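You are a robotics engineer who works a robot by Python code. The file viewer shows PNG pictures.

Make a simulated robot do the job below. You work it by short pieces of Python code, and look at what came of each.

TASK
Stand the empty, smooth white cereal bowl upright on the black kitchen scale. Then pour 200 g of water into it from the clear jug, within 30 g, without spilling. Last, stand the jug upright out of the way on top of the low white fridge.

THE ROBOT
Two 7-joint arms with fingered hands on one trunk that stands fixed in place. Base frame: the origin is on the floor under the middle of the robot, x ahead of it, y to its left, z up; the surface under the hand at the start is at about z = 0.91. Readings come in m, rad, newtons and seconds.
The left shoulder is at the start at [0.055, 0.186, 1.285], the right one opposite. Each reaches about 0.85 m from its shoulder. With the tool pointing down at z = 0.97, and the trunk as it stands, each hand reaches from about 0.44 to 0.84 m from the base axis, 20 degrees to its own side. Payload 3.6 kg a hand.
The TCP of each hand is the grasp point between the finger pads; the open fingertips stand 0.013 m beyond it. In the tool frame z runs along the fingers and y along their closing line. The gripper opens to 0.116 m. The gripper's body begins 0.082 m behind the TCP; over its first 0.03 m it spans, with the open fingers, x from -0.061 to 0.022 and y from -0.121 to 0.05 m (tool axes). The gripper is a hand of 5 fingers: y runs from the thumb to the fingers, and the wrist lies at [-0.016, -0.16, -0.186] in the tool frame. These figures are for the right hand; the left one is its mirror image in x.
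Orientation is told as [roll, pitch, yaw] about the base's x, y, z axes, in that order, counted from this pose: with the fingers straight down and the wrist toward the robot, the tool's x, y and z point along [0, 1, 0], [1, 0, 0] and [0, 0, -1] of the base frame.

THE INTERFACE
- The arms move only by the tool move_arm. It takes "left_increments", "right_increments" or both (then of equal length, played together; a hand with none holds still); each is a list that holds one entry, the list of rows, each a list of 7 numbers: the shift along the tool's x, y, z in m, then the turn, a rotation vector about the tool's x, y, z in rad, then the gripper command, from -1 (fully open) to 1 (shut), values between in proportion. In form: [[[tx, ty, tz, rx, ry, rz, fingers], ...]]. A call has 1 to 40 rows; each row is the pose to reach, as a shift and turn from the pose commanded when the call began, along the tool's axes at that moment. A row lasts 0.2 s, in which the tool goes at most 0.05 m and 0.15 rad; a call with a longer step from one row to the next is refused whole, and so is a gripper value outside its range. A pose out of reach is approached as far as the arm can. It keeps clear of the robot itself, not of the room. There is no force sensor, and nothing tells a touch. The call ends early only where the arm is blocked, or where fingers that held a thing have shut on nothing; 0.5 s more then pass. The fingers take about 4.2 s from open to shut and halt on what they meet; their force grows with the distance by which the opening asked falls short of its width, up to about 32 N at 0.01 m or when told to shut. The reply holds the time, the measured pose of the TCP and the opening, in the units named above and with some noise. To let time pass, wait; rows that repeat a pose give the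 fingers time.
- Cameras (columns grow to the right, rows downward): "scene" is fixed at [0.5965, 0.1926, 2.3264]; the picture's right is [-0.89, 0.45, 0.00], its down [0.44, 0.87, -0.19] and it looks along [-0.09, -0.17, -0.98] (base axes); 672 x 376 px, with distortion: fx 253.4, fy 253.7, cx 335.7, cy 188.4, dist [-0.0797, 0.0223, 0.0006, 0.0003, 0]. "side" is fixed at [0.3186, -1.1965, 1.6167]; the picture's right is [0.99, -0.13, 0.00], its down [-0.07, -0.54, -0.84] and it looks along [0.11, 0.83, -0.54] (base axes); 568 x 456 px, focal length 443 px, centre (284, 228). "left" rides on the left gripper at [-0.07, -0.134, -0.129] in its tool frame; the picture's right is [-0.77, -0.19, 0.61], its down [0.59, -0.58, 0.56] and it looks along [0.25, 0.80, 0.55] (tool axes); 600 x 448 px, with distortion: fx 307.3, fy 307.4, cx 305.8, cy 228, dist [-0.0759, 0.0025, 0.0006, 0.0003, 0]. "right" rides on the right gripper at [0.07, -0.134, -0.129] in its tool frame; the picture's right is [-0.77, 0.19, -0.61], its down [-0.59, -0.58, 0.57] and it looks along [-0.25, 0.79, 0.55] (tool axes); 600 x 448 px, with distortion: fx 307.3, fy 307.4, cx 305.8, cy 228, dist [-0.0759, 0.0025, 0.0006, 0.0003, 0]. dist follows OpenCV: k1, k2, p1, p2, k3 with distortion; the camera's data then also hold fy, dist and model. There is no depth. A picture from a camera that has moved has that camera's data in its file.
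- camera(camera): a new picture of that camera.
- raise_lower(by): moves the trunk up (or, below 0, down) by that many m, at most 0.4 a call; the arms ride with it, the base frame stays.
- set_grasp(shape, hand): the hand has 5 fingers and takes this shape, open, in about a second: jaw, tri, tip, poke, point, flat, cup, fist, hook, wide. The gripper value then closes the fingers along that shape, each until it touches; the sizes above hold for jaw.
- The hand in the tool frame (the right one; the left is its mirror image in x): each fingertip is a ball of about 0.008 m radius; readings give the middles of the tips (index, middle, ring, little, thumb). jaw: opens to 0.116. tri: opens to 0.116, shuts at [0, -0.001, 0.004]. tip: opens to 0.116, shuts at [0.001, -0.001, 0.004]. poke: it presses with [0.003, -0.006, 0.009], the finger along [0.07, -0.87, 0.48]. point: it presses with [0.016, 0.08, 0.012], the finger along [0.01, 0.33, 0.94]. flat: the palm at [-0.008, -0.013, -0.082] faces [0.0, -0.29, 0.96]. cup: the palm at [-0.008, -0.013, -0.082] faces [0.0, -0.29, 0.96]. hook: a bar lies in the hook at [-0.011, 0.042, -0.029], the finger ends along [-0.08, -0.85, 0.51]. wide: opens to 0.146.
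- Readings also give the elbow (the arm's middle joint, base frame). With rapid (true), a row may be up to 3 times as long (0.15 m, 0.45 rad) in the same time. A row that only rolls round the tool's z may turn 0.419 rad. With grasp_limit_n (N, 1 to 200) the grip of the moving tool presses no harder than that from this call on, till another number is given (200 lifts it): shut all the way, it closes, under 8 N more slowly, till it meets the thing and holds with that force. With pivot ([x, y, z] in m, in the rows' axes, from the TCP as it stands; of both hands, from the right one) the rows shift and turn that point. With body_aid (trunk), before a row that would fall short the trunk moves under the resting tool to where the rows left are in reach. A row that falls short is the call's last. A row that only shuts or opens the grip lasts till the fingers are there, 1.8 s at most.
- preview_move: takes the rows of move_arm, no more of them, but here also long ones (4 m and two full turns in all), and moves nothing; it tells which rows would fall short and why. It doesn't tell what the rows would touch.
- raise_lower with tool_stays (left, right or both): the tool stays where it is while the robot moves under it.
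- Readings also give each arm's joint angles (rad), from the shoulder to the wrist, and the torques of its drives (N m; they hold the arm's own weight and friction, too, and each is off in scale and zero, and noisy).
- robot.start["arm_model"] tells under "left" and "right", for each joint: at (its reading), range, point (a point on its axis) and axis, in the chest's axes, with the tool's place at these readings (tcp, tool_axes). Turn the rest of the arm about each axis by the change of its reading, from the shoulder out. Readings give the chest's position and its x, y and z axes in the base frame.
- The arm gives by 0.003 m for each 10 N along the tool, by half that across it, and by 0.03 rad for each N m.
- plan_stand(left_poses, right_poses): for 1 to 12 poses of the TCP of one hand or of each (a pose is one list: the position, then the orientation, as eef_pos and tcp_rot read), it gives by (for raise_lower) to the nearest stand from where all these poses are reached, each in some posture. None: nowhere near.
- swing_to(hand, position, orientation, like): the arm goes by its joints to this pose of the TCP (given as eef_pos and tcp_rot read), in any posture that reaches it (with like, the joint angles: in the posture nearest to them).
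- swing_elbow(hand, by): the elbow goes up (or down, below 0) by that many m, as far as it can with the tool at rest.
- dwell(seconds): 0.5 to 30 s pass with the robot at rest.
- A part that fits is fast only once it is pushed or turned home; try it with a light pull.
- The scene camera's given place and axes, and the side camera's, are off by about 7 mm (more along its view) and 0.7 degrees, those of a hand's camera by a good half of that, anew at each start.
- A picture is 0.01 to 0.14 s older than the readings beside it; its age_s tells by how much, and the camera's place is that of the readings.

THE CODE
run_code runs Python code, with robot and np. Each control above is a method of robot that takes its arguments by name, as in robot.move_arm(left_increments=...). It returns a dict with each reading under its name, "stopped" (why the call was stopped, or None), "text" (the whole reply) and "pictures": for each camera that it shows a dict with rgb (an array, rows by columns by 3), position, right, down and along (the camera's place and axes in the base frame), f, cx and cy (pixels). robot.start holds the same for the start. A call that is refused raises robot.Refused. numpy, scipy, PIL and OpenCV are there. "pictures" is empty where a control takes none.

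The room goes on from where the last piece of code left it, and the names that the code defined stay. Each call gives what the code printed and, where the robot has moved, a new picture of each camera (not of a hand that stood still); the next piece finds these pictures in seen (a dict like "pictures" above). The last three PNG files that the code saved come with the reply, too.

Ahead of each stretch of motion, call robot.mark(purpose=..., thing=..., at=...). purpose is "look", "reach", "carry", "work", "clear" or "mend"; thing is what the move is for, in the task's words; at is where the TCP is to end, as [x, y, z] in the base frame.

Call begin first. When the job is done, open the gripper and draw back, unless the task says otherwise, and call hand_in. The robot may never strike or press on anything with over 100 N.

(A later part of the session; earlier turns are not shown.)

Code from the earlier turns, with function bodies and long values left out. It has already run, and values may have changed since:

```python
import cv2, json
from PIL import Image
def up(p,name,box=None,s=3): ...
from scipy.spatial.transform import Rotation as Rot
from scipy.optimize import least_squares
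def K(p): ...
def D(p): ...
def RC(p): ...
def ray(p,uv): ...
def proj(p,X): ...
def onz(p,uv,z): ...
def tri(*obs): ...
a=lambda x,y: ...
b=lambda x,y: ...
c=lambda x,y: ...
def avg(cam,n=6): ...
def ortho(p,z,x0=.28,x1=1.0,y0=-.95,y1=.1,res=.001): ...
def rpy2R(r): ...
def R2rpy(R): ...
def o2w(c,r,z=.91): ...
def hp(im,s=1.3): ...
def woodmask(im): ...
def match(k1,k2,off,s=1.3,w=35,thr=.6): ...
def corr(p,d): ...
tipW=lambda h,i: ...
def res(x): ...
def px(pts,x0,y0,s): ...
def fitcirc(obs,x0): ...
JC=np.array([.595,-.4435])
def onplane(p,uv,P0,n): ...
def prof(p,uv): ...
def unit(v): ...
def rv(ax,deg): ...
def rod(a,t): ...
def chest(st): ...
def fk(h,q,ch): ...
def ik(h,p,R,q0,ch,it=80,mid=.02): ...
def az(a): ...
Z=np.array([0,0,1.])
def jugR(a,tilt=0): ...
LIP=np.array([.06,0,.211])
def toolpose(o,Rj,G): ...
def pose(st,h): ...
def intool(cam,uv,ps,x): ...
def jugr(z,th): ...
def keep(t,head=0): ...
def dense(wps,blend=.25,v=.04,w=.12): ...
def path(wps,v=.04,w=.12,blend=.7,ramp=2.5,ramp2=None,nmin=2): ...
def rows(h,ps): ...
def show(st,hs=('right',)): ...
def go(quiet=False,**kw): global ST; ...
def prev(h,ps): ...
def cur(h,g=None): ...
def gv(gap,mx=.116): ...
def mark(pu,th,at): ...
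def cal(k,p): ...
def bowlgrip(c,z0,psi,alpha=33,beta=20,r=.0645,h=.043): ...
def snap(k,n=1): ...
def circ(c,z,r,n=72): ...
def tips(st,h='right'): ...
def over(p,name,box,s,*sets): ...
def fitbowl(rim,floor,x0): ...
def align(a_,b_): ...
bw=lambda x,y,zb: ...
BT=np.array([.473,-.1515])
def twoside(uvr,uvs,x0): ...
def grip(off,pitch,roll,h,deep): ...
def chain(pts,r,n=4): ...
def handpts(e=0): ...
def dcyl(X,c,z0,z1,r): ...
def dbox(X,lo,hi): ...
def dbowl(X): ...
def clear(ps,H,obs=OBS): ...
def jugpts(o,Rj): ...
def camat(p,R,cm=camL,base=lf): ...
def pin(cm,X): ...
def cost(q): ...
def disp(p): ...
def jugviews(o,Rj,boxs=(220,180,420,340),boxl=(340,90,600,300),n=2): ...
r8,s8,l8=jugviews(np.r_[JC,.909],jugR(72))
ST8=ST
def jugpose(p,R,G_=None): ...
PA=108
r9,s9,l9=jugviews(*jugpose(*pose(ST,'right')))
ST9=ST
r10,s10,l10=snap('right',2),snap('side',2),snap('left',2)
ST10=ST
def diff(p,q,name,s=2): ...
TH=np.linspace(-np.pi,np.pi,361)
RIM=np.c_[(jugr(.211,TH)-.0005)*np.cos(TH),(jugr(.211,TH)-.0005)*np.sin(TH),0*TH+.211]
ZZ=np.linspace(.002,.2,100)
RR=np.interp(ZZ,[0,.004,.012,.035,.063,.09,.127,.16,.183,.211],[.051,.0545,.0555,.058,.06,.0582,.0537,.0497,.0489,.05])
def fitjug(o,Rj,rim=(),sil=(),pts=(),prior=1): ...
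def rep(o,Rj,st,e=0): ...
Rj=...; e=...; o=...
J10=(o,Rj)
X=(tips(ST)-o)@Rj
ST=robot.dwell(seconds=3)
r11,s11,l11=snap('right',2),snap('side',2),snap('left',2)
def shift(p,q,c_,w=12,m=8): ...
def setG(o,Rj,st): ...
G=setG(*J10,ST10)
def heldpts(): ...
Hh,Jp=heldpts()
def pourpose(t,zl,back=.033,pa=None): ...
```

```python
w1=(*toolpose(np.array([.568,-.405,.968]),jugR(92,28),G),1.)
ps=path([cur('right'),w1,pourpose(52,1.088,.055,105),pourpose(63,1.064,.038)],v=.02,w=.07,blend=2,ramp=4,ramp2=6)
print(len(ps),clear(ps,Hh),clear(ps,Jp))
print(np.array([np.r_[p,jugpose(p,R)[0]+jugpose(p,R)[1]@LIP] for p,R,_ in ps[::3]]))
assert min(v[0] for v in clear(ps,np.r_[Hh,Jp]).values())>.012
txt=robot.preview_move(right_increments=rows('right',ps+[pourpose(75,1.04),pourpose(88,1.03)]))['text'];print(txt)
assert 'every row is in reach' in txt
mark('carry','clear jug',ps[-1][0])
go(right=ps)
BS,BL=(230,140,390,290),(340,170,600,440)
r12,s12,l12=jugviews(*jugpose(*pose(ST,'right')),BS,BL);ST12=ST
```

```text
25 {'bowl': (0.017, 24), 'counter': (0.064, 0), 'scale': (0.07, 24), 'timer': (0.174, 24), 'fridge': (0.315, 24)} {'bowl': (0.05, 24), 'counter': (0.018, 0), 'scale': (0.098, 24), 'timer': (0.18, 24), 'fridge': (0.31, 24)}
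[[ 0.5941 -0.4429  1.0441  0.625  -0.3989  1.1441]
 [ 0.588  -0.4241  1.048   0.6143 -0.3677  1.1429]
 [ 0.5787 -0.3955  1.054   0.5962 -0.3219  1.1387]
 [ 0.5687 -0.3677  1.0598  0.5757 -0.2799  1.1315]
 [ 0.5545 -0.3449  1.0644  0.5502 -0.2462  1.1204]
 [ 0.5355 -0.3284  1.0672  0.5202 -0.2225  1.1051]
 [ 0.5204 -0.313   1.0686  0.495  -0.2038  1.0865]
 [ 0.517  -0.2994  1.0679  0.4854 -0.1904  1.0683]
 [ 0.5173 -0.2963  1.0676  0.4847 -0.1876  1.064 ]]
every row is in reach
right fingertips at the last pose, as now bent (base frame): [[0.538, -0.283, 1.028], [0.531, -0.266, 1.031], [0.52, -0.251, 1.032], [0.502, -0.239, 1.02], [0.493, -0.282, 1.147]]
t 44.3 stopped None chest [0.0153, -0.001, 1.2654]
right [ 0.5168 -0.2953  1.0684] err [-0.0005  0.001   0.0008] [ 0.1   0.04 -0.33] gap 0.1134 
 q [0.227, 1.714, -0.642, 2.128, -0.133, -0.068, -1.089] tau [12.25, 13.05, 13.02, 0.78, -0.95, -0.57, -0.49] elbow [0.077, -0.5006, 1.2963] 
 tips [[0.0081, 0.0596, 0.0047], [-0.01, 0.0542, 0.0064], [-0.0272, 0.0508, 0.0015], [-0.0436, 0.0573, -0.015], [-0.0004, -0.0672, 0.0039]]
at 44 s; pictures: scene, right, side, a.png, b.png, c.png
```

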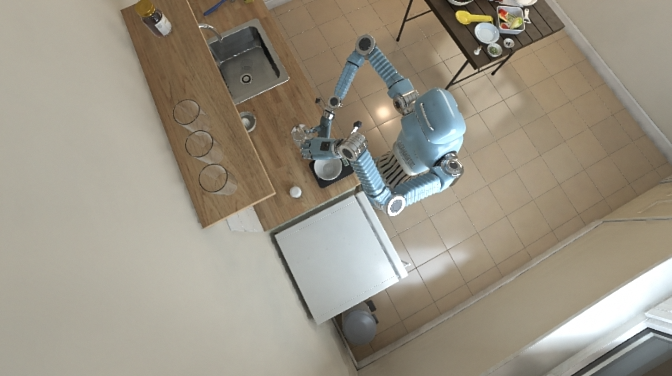

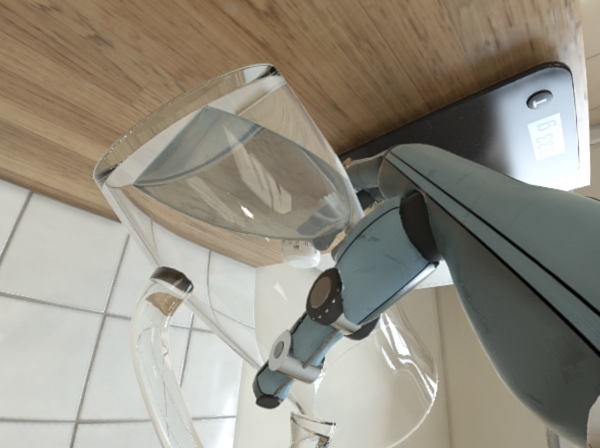

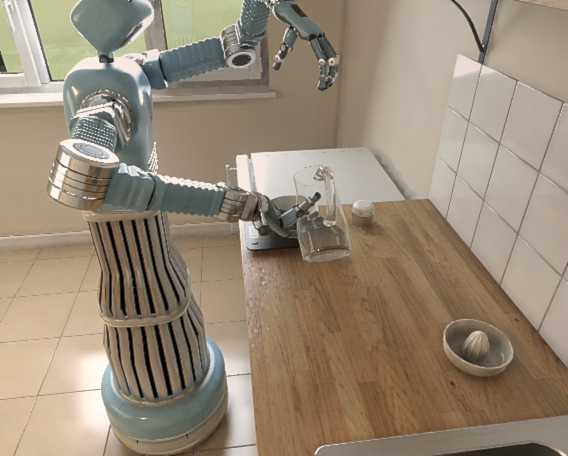

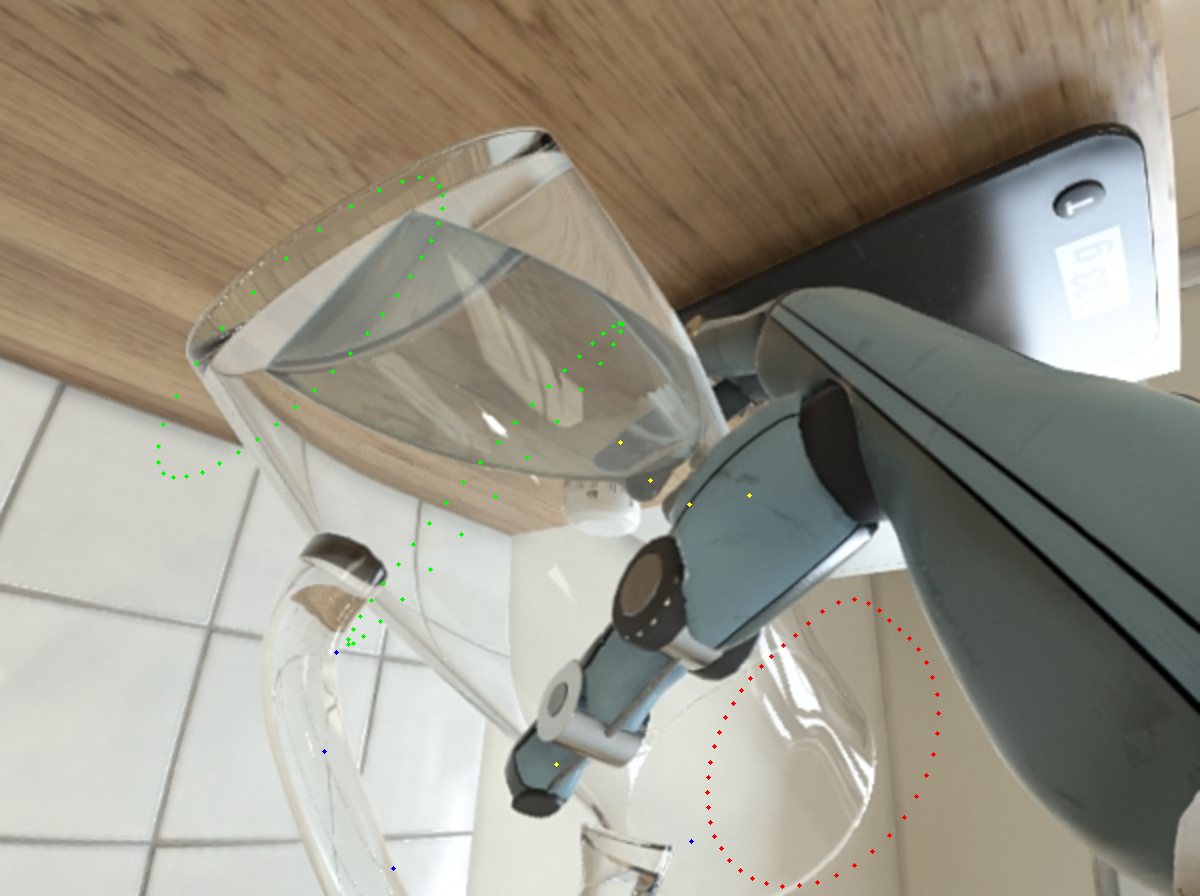

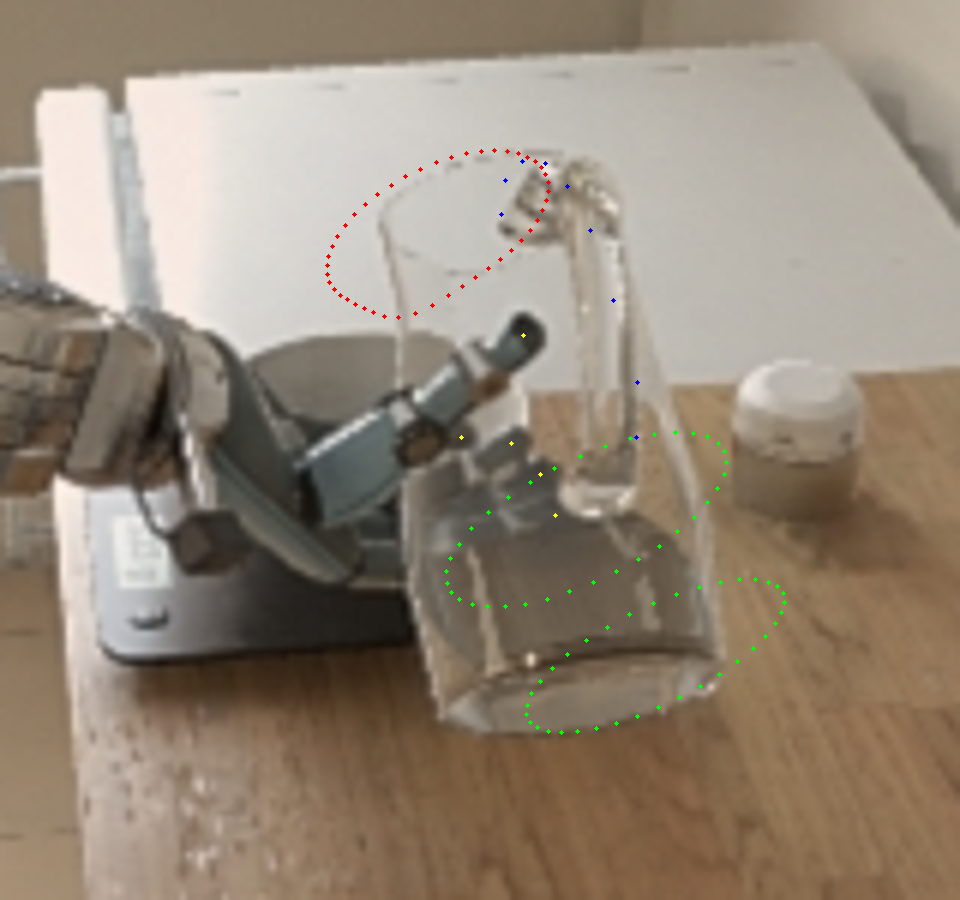

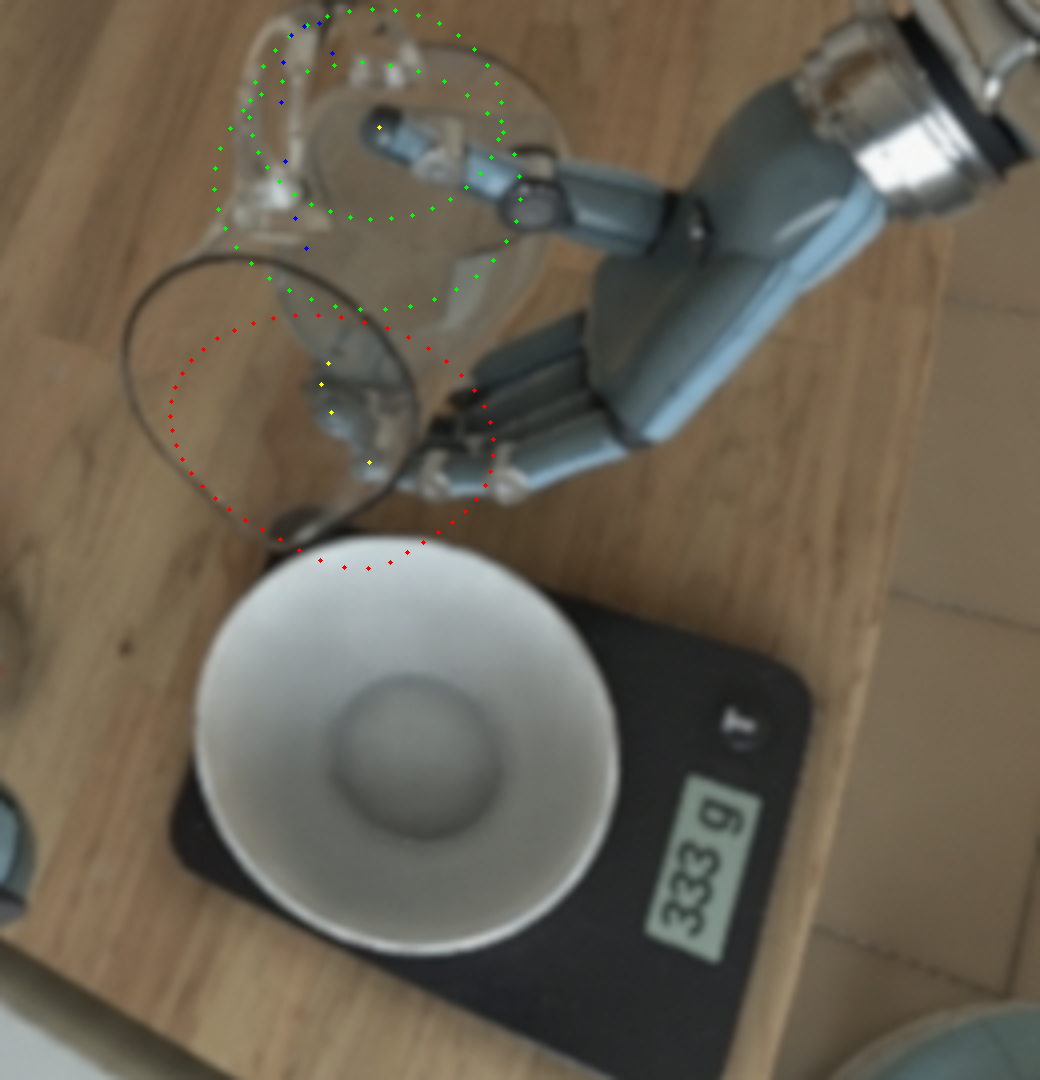

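```python
o,Rj,e=fitjug(*jugpose(*pose(ST12,'right')),rim=[(l12,px([(127,350),(160,283),(235,258),(320,282),(390,345),(416,415),(385,488),(330,527),(285,548),(240,522),(165,445)],340,170,4),.7),(s12,px([(380,215),(405,188),(470,160),(530,152),(415,258),(455,272)],230,140,6),.3)],
  sil=[(r12,px([(187,352),(215,302),(300,230),(420,162),(490,133),(540,128),(580,180),(640,265),(700,355),(215,402),(260,468),(305,530),(420,655),(510,738)],0,0,2),1),
       (s12,px([(398,290),(402,370),(403,500),(410,600),(435,700),(722,660),(708,530),(665,380)],230,140,6),.7)],prior=.3);rep(o,Rj,ST12,e)
J12=(o,Rj)
def info(o,Rj,st):
    X=(tips(st)-o)@Rj;print('tips in jug: r-wall',np.hypot(X[:,0],X[:,1])-np.interp(X[:,2],ZZ,RR),'az',np.degrees(np.arctan2(X[:,1],X[:,0])),'z',X[:,2])
    p,R=pose(st,'right');X=(p+np.array([[.016,-.053,-.048],[.012,-.035,-.065],[.011,-.067,-.017],[.01,.056,-.05],[.01,.035,-.07],[.015,.005,-.08]])@R.T-o)@Rj
    print('thumb MCP, meta, IP, idx PIP, prox, palm: dist',np.hypot(X[:,0],X[:,1])-np.interp(X[:,2],ZZ,RR))
    gj=-Rj[2];print('gravity az in jug',np.degrees(np.arctan2(gj[1],gj[0])),'axis az',np.degrees(np.arctan2(Rj[1,2],Rj[0,2])))
info(o,Rj,ST12)
over(r12,'a.png',(0,0,600,448),2,*jugpts(o,Rj),tips(ST));over(s12,'b.png',BS,6,*jugpts(o,Rj));over(l12,'c.png',BL,4,*jugpts(o,Rj),circ(BT,.997,.075))
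```

```text
rms 0.0009 mid in tool [ 0.0083 -0.0031  0.0012] axis lean y,z deg [-8.5 15.9] spout off 14.7 | base [ 0.5231 -0.3923  1.0064] tilt 55.1 lip [ 0.5097 -0.1855  1.0783]
tips in jug: r-wall [0.0053 0.0047 0.0063 0.0213 0.0083] az [-20.365  -17.2405  -8.0184   6.9342 162.7399] z [0.0999 0.1184 0.1339 0.1439 0.1265]
thumb MCP, meta, IP, idx PIP, prox, palm: dist [0.0116 0.0136 0.0107 0.0157 0.0175 0.0173]
gravity az in jug -5.142490685154868 axis az 92.22150842498839
at 44 s; pictures: a.png, b.png, c.png
```

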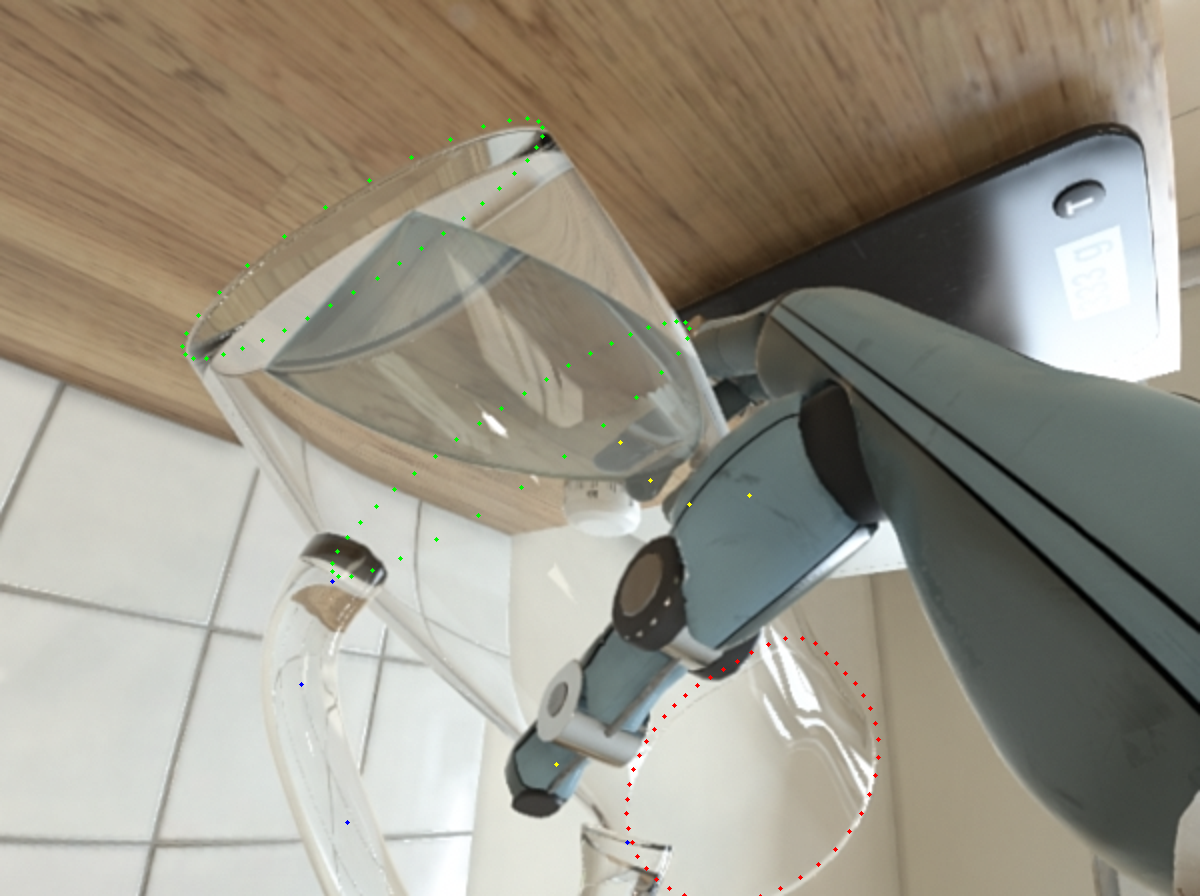

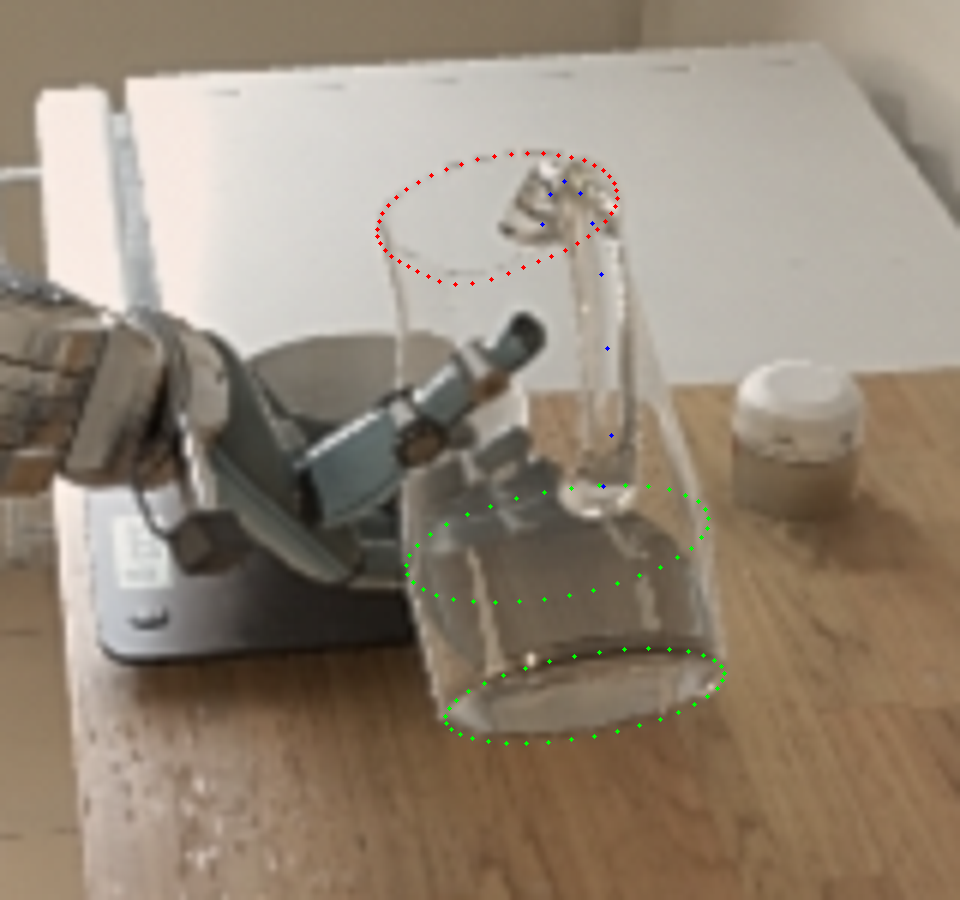

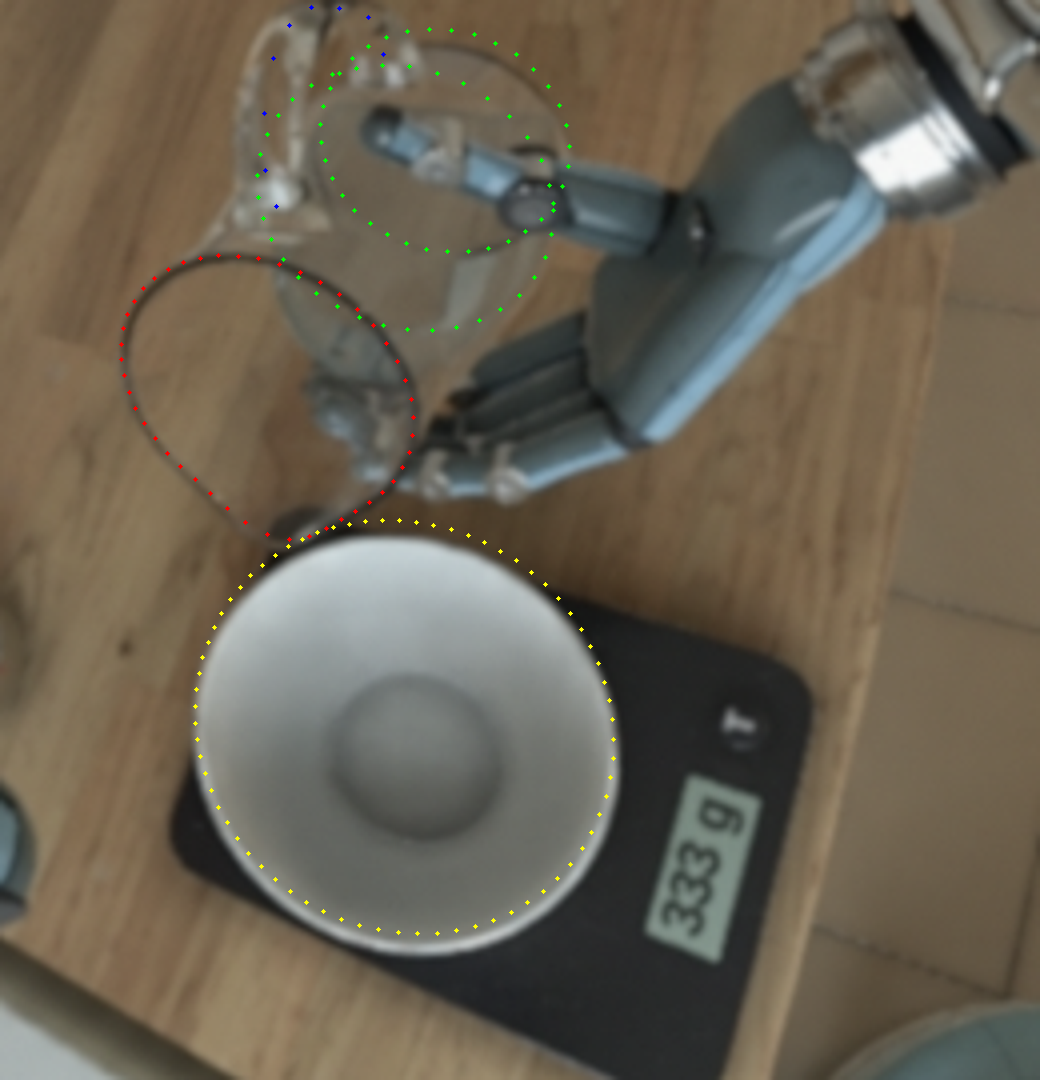

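```python
bowlpx=px([(196,715),(215,640),(290,560),(395,536),(500,570),(580,650),(619,760),(590,860),(520,925),(420,953),(300,915),(225,820)],340,170,4)
disppx=px([(645,933),(690,773),(762,798),(719,963)],340,170,4)
dispW=np.array([[.3783,-.1215,.929],[.3783,-.1825,.929],[.3535,-.1825,.929],[.3535,-.1215,.929]])
sh=np.array(shift(l8,l12,(515,386),18)[:2]);print('left picture shift',sh)
jr=px([(310,119),(386,180),(330,255),(250,295),(155,220),(200,155)],340,90,4)+sh
def f(x):
    p=corr(l12,x)
    return np.r_[np.linalg.norm(onz(p,bowlpx,.996)[:,:2]-BT,axis=1)-.0755,(onz(p,disppx,.929)-dispW)[:,:2].ravel(),np.linalg.norm(onz(p,jr,1.12)[:,:2]-JC,axis=1)-.0495,x[:3]*.2,x[3:]*.1]
s_=least_squares(f,np.zeros(6),x_scale=.01);print(s_.x,s_.fun.round(4))
LREF=corr(l12,s_.x)
def lfix(p):
    d=np.array(shift(LREF,p,(478,85),25)[:2]);q=corr(LREF,np.r_[0,0,0,np.cross(ray(LREF,np.array([450,250.])+d),ray(LREF,np.array([450,250.])))]);q['rgb']=p['rgb'];return q
o,Rj,e=fitjug(*J12,rim=[(LREF,px([(127,350),(160,283),(235,258),(320,282),(390,345),(416,415),(385,488),(330,527),(285,548),(240,522),(165,445)],340,170,4),.7),(s12,px([(380,215),(405,188),(470,160),(530,152)],230,140,6),.3)],
  sil=[(r12,px([(187,352),(215,302),(300,230),(420,162),(490,133),(540,128),(580,180),(640,265),(700,355),(215,402),(260,468),(305,530),(420,655),(510,738)],0,0,2),1),
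       (s12,px([(398,290),(402,370),(403,500),(410,600),(435,700),(722,660),(708,530),(665,380)],230,140,6),.7)],prior=.3);rep(o,Rj,ST12,e);info(o,Rj,ST12)
J12=(o,Rj);G=setG(o,Rj,ST12);Hh,Jp=heldpts()
PA=96
def pourpose(t,zl,back=.033,ga=-6):
    Rj=jugR(PA,t)@rv(Z,-ga);return (*toolpose(np.r_[BT,zl]-back*az(PA)-Rj@LIP,Rj,G),1.)
for t in(62,70,75,80,86):
    print(t,[(zl,clear([pourpose(t,zl)],Hh)['bowl'][0]) for zl in(1.02,1.025,1.03,1.04,1.05)])
```

```text
left picture shift [0.5 0.5]
[ 0.0012 -0.0063 -0.0005  0.0023 -0.001   0.0058] [-0.0002 -0.0004 -0.0009 -0.0019 -0.0031 -0.0029  0.0003  0.0001 -0.0004  0.0006  0.0004 -0.0026  0.0002 -0.0001  0.0003 -0.0007  0.0004 -0.0011
 -0.0001 -0.0006 -0.0001  0.0012 -0.0041 -0.0008 -0.0018 -0.0008  0.0002 -0.0013 -0.0001  0.0002 -0.0001  0.0006]
rms 0.0008 mid in tool [ 0.0092 -0.0042  0.0015] axis lean y,z deg [-9.7 16.3] spout off 13.7 | base [ 0.5231 -0.3921  1.0052] tilt 53.8 lip [ 0.5109 -0.1868  1.0816]
tips in jug: r-wall [0.0062 0.0061 0.008  0.0232 0.0069] az [-19.2846 -16.0798  -7.0302   7.4766 162.8516] z [0.0992 0.1177 0.1331 0.1429 0.1284]
thumb MCP, meta, IP, idx PIP, prox, palm: dist [0.0113 0.0136 0.0098 0.0163 0.018  0.0176]
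gravity az in jug -4.559487265726209 axis az 92.07493629991184
62 [(1.02, 0.009), (1.025, 0.007), (1.03, 0.006), (1.04, 0.005), (1.05, 0.005)]
70 [(1.02, 0.012), (1.025, 0.012), (1.03, 0.011), (1.04, 0.01), (1.05, 0.014)]
75 [(1.02, 0.015), (1.025, 0.014), (1.03, 0.013), (1.04, 0.015), (1.05, 0.02)]
80 [(1.02, 0.016), (1.025, 0.016), (1.03, 0.016), (1.04, 0.019), (1.05, 0.025)]
86 [(1.02, 0.018), (1.025, 0.019), (1.03, 0.021), (1.04, 0.025), (1.05, 0.032)]
at 44 s; pictures: none, as the robot has not moved
```

```python
ps=path([cur('right'),pourpose(68,1.04,.036)],v=.008,w=.035,ramp=3,ramp2=5)
print(len(ps),clear(ps,Hh),clear(ps,Jp))
assert min(v[0] for v in clear(ps,np.r_[Hh,Jp]).values())>.009
mark('work','clear jug',pourpose(83,1.028)[0])
go(right=ps)
def views(n=1):
    r,s,l=snap('right',n),snap('side',n),lfix(snap('left',n));J=jugpts(*jugpose(*pose(ST,'right')))
    over(r,'a.png',(0,0,600,448),2,*J);over(s,'b.png',BS,6,*J);over(l,'c.png',BL,4,J[0])
    return r,s,l
r13,s13,l13=views();ST13=ST
FE=[('handle low',(172,282)),('handle top',(312,428)),('base l',(103,178)),('base r',(270,74)),('thumb',(266,396))]
print([(nm,shift(r12,r13,c_)) for nm,c_ in FE])
```

```text
12 {'bowl': (0.01, 6), 'counter': (0.061, 11), 'scale': (0.057, 11), 'timer': (0.174, 0), 'fridge': (0.312, 8)} {'bowl': (0.034, 11), 'counter': (0.054, 0), 'scale': (0.089, 11), 'timer': (0.172, 6), 'fridge': (0.293, 11)}
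t 46.7 stopped None chest [0.0153, -0.0009, 1.2654]
right [ 0.4918 -0.2941  1.0544] err [0.0004 0.0007 0.0006] [ 0.14  0.3  -0.09] gap 0.1131 
 q [0.557, 1.826, -1.042, 2.234, 0.037, -0.166, -1.426] tau [11.6, 12.73, 11.58, 0.25, -1.19, -0.34, -0.45] elbow [0.0799, -0.496, 1.331] 
 tips [[0.0081, 0.0596, 0.0047], [-0.01, 0.0542, 0.0064], [-0.0272, 0.0508, 0.0015], [-0.0436, 0.0573, -0.015], [-0.0014, -0.0667, 0.0045]]
[('handle low', (0.0, 2.0, 0.98)), ('handle top', (3.75, 0.25, 0.83)), ('base l', (-0.75, 3.5, 0.97)), ('base r', (-3.5, 1.75, 0.93)), ('thumb', (1.0, 0.0, 1.0))]
at 48 s; pictures: scene, right, side, a.png, b.png, c.png
```

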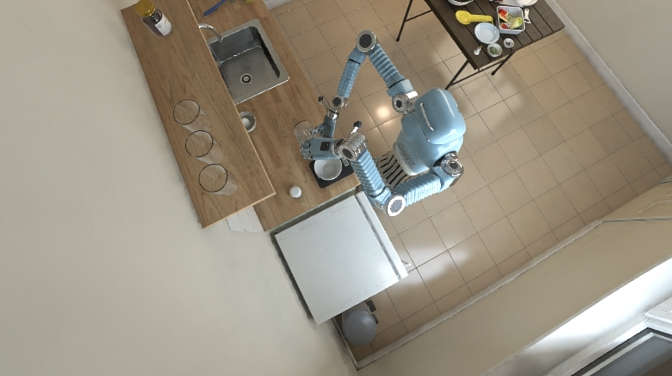

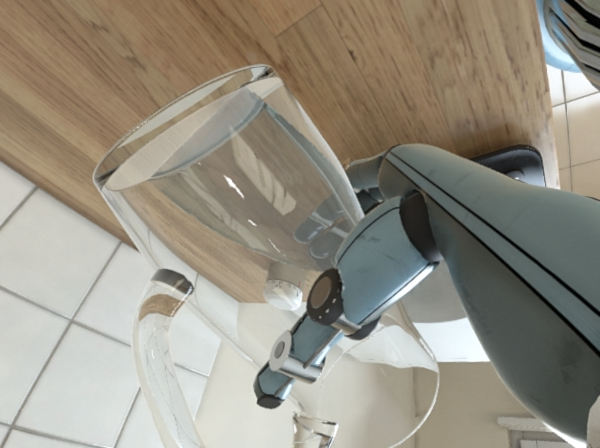

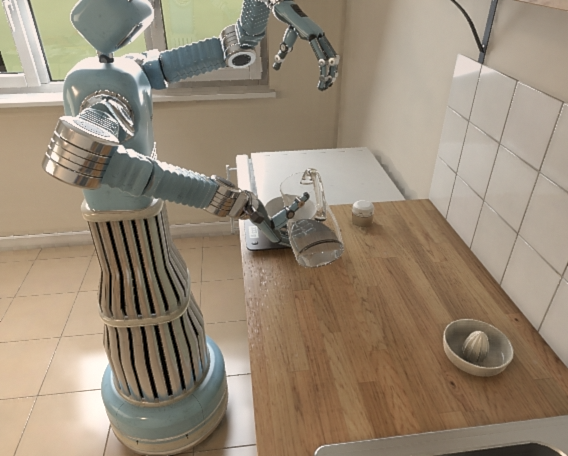

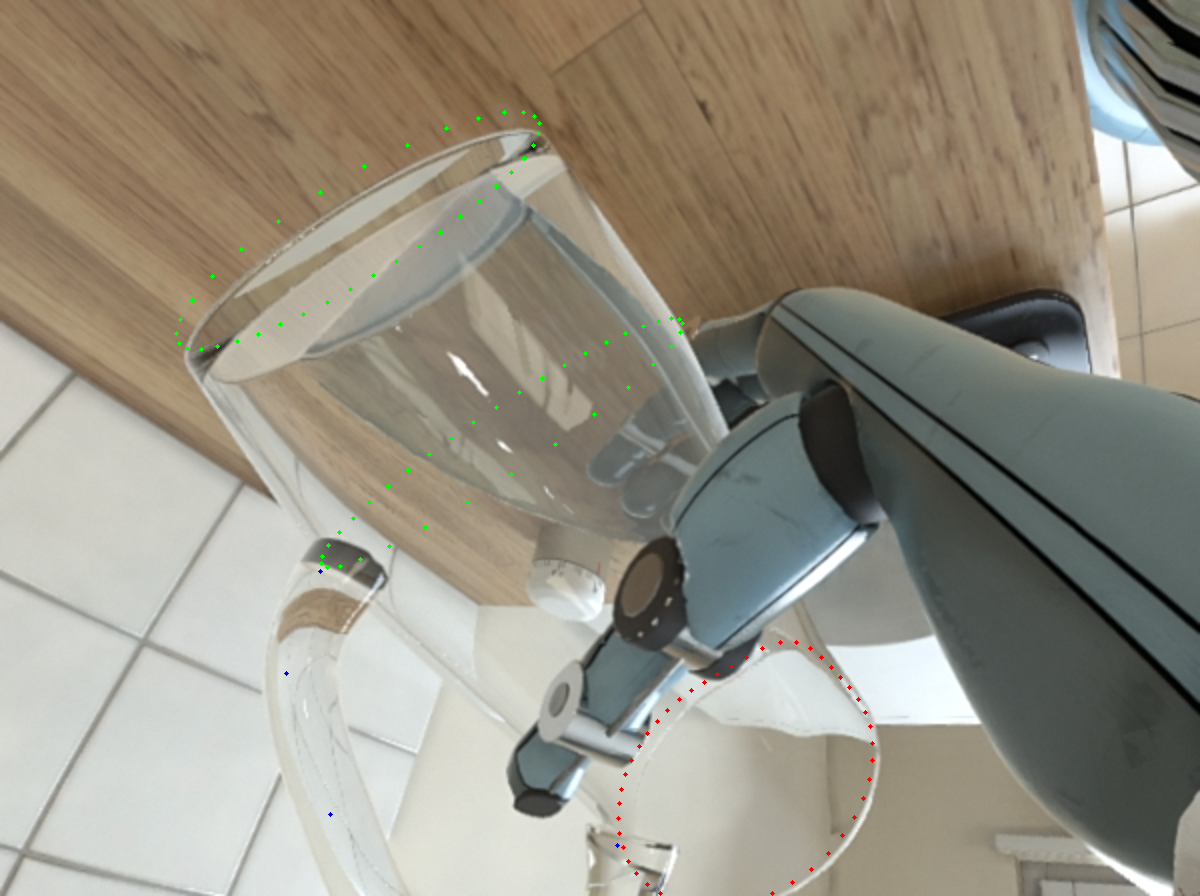

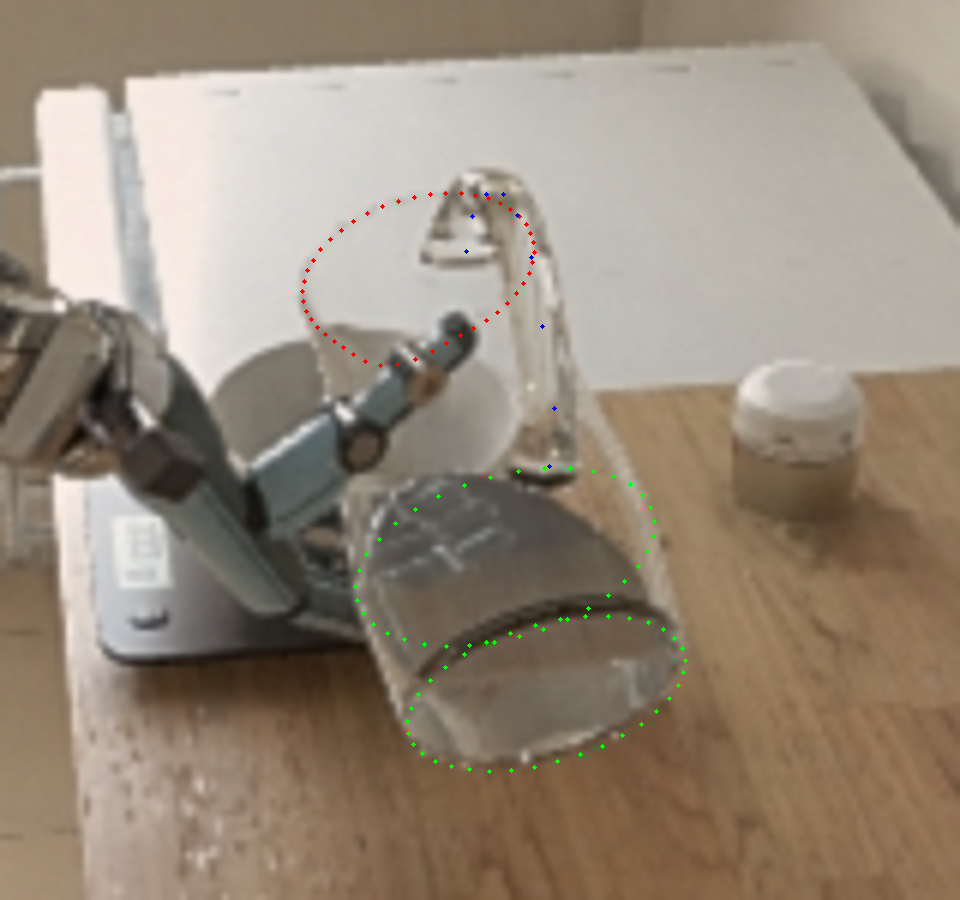

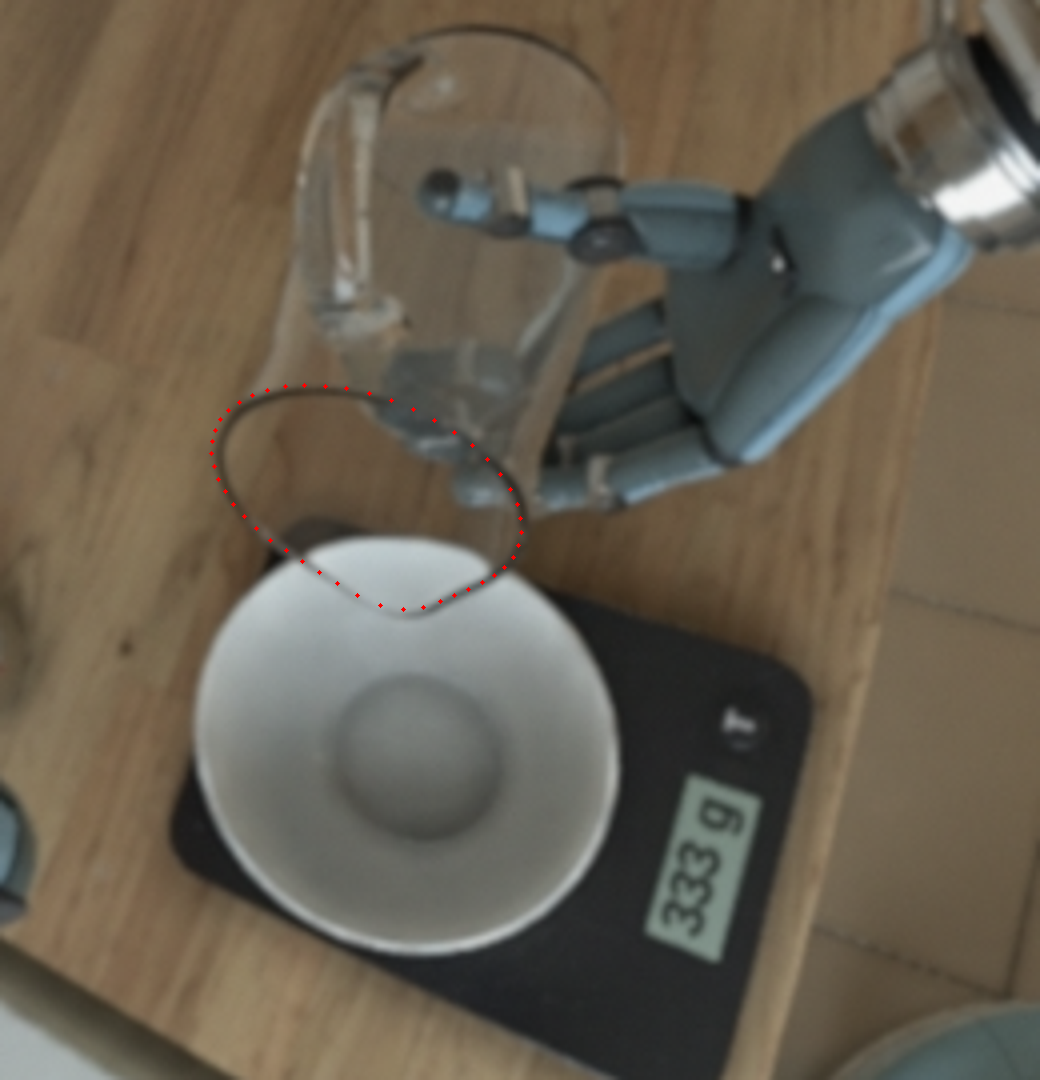

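```python
ps=path([cur('right'),pourpose(75,1.03,.033)],v=.005,w=.016,ramp=3,ramp2=4)
print(len(ps),clear(ps,Hh)['bowl'])
go(right=ps)
def watch(n=3,dt=1):
    global ST
    ims=[disp(lfix(snap('left')))[100:300,100:500]]
    for i in range(n):
        ST=robot.dwell(seconds=dt);ims.append(disp(lfix(snap('left')))[100:300,100:500]);print(ST['time'],end=' ')
    r,s,l=snap('right'),snap('side'),lfix(snap('left'));J=jugpts(*jugpose(*pose(ST,'right')))
    Image.fromarray(np.hstack(ims)).save('a.png');over(s,'b.png',BS,5,J[0]);over(l,'c.png',BL,4,J[0])
    print([(nm,shift(r12,r,c_)) for nm,c_ in FE]);return r,s,l
r14,s14,l14=watch(1)
```

```text
12 (0.012, 0)
t 50.8 stopped None chest [0.0154, -0.0009, 1.2654]
right [ 0.4905 -0.2886  1.0582] err [-0.0004  0.0008  0.0012] [ 0.03  0.11 -0.04] gap 0.1131 
 q [0.682, 1.822, -1.14, 2.297, 0.22, -0.305, -1.686] tau [11.11, 11.82, 12.1, 0.14, -1.75, 0.3, -0.35] elbow [0.0854, -0.4962, 1.3337] 
 tips [[0.0092, 0.0589, 0.0042], [-0.0097, 0.0551, 0.0071], [-0.0281, 0.0512, 0.0027], [-0.0436, 0.0573, -0.015], [-0.0006, -0.0659, 0.0037]]
52.2 [('handle low', (0.0, 4.0, 0.98)), ('handle top', (7.25, 0.0, 0.81)), ('base l', (-2.0, 5.75, 0.95)), ('base r', (-5.0, 2.0, 0.81)), ('thumb', (2.0, 0.0, 0.99))]
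at 52 s; pictures: scene, right, side, a.png, b.png, c.png
```

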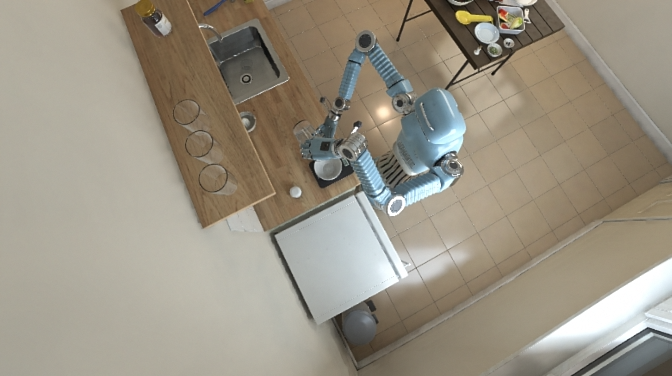

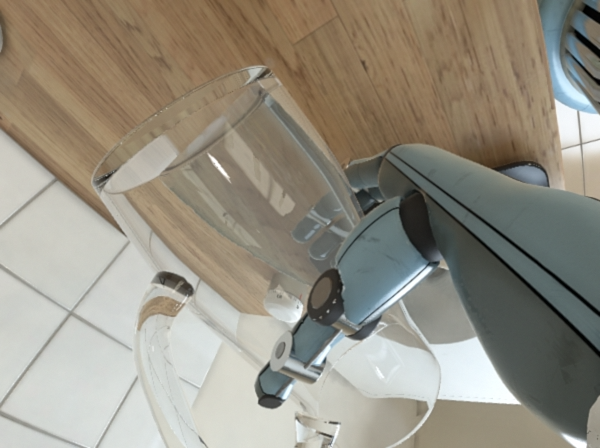

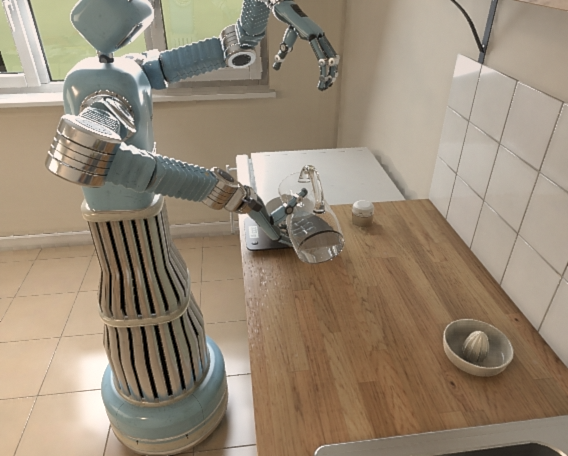

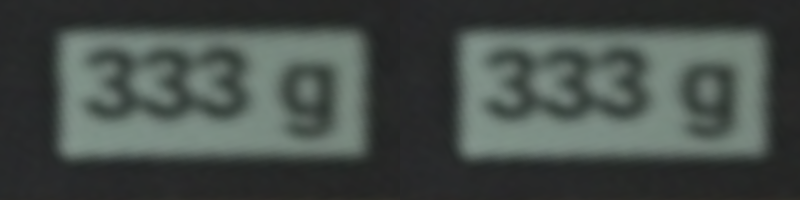

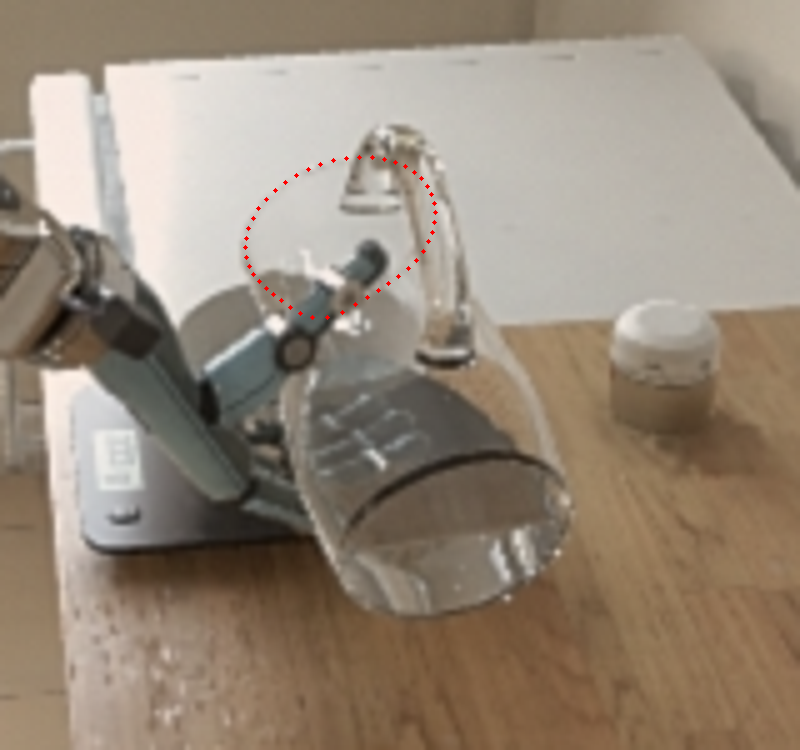

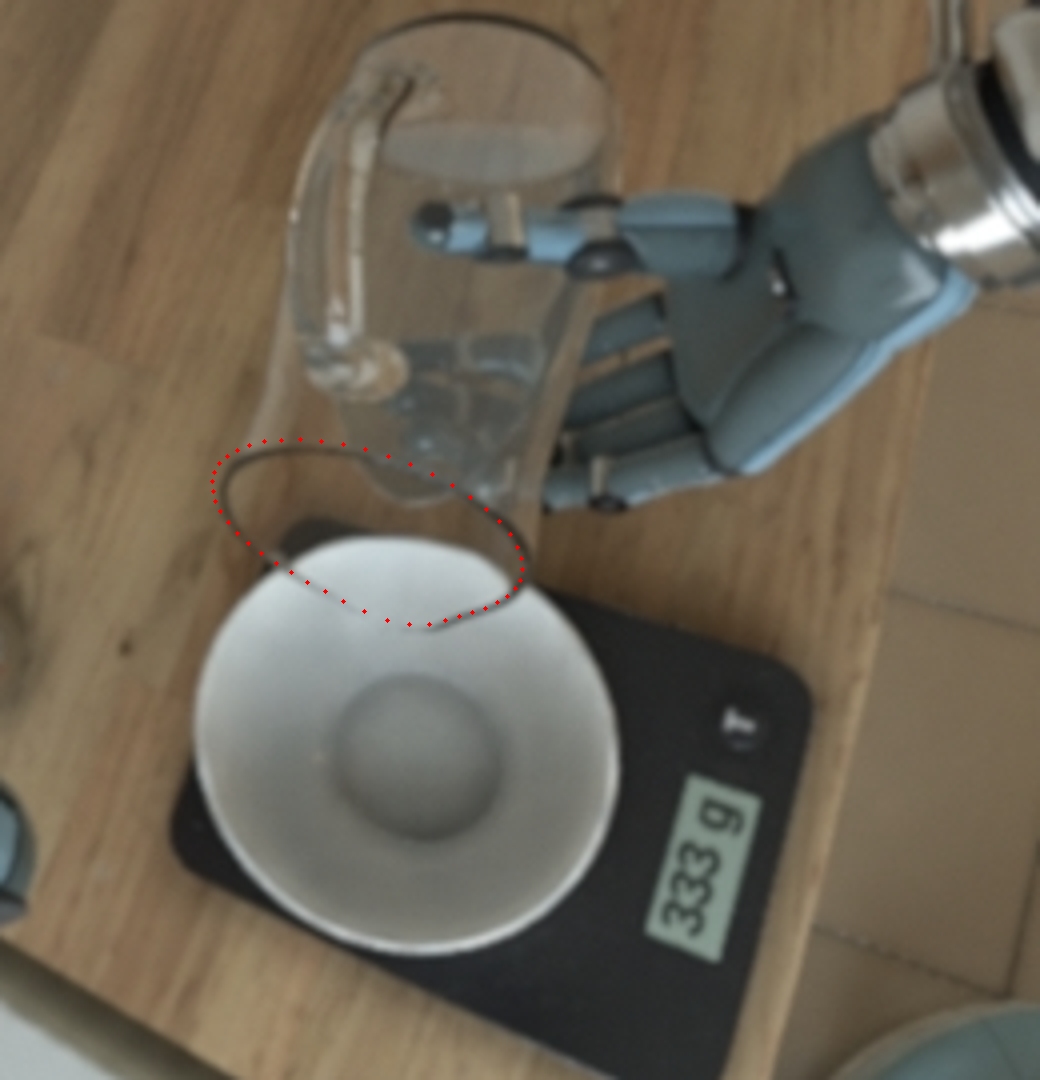

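```python
ps=path([cur('right'),pourpose(78.5,1.027,.032)],v=.004,w=.014,ramp=2,ramp2=3)
print(len(ps),clear(ps,Hh)['bowl'])
go(right=ps)
r15,s15,l15=watch(2,.8)
```

```text
7 (0.013, 0)
t 53.9 stopped None chest [0.0153, -0.0009, 1.2654]
right [ 0.4894 -0.2867  1.0603] err [-0.0012 -0.0001 -0.0001] [ 0.14  0.   -0.06] gap 0.1131 
 q [0.716, 1.82, -1.152, 2.328, 0.274, -0.38, -1.77] tau [11.06, 11.72, 11.92, 0.18, -1.96, 0.29, -0.34] elbow [0.0871, -0.4964, 1.3371] 
 tips [[0.0079, 0.06, 0.0048], [-0.0097, 0.0551, 0.0071], [-0.0277, 0.0507, 0.0018], [-0.0436, 0.0573, -0.015], [0.0002, -0.0654, 0.0036]]
55.1 56.3 [('handle low', (0.0, 1.0, 0.97)), ('handle top', (4.0, -0.5, 0.8)), ('base l', (0.0, 3.5, 0.88)), ('base r', (-2.75, 2.0, 0.87)), ('thumb', (0.75, -1.5, 0.98))]
at 57 s; pictures: scene, right, side, a.png, b.png, c.png
```

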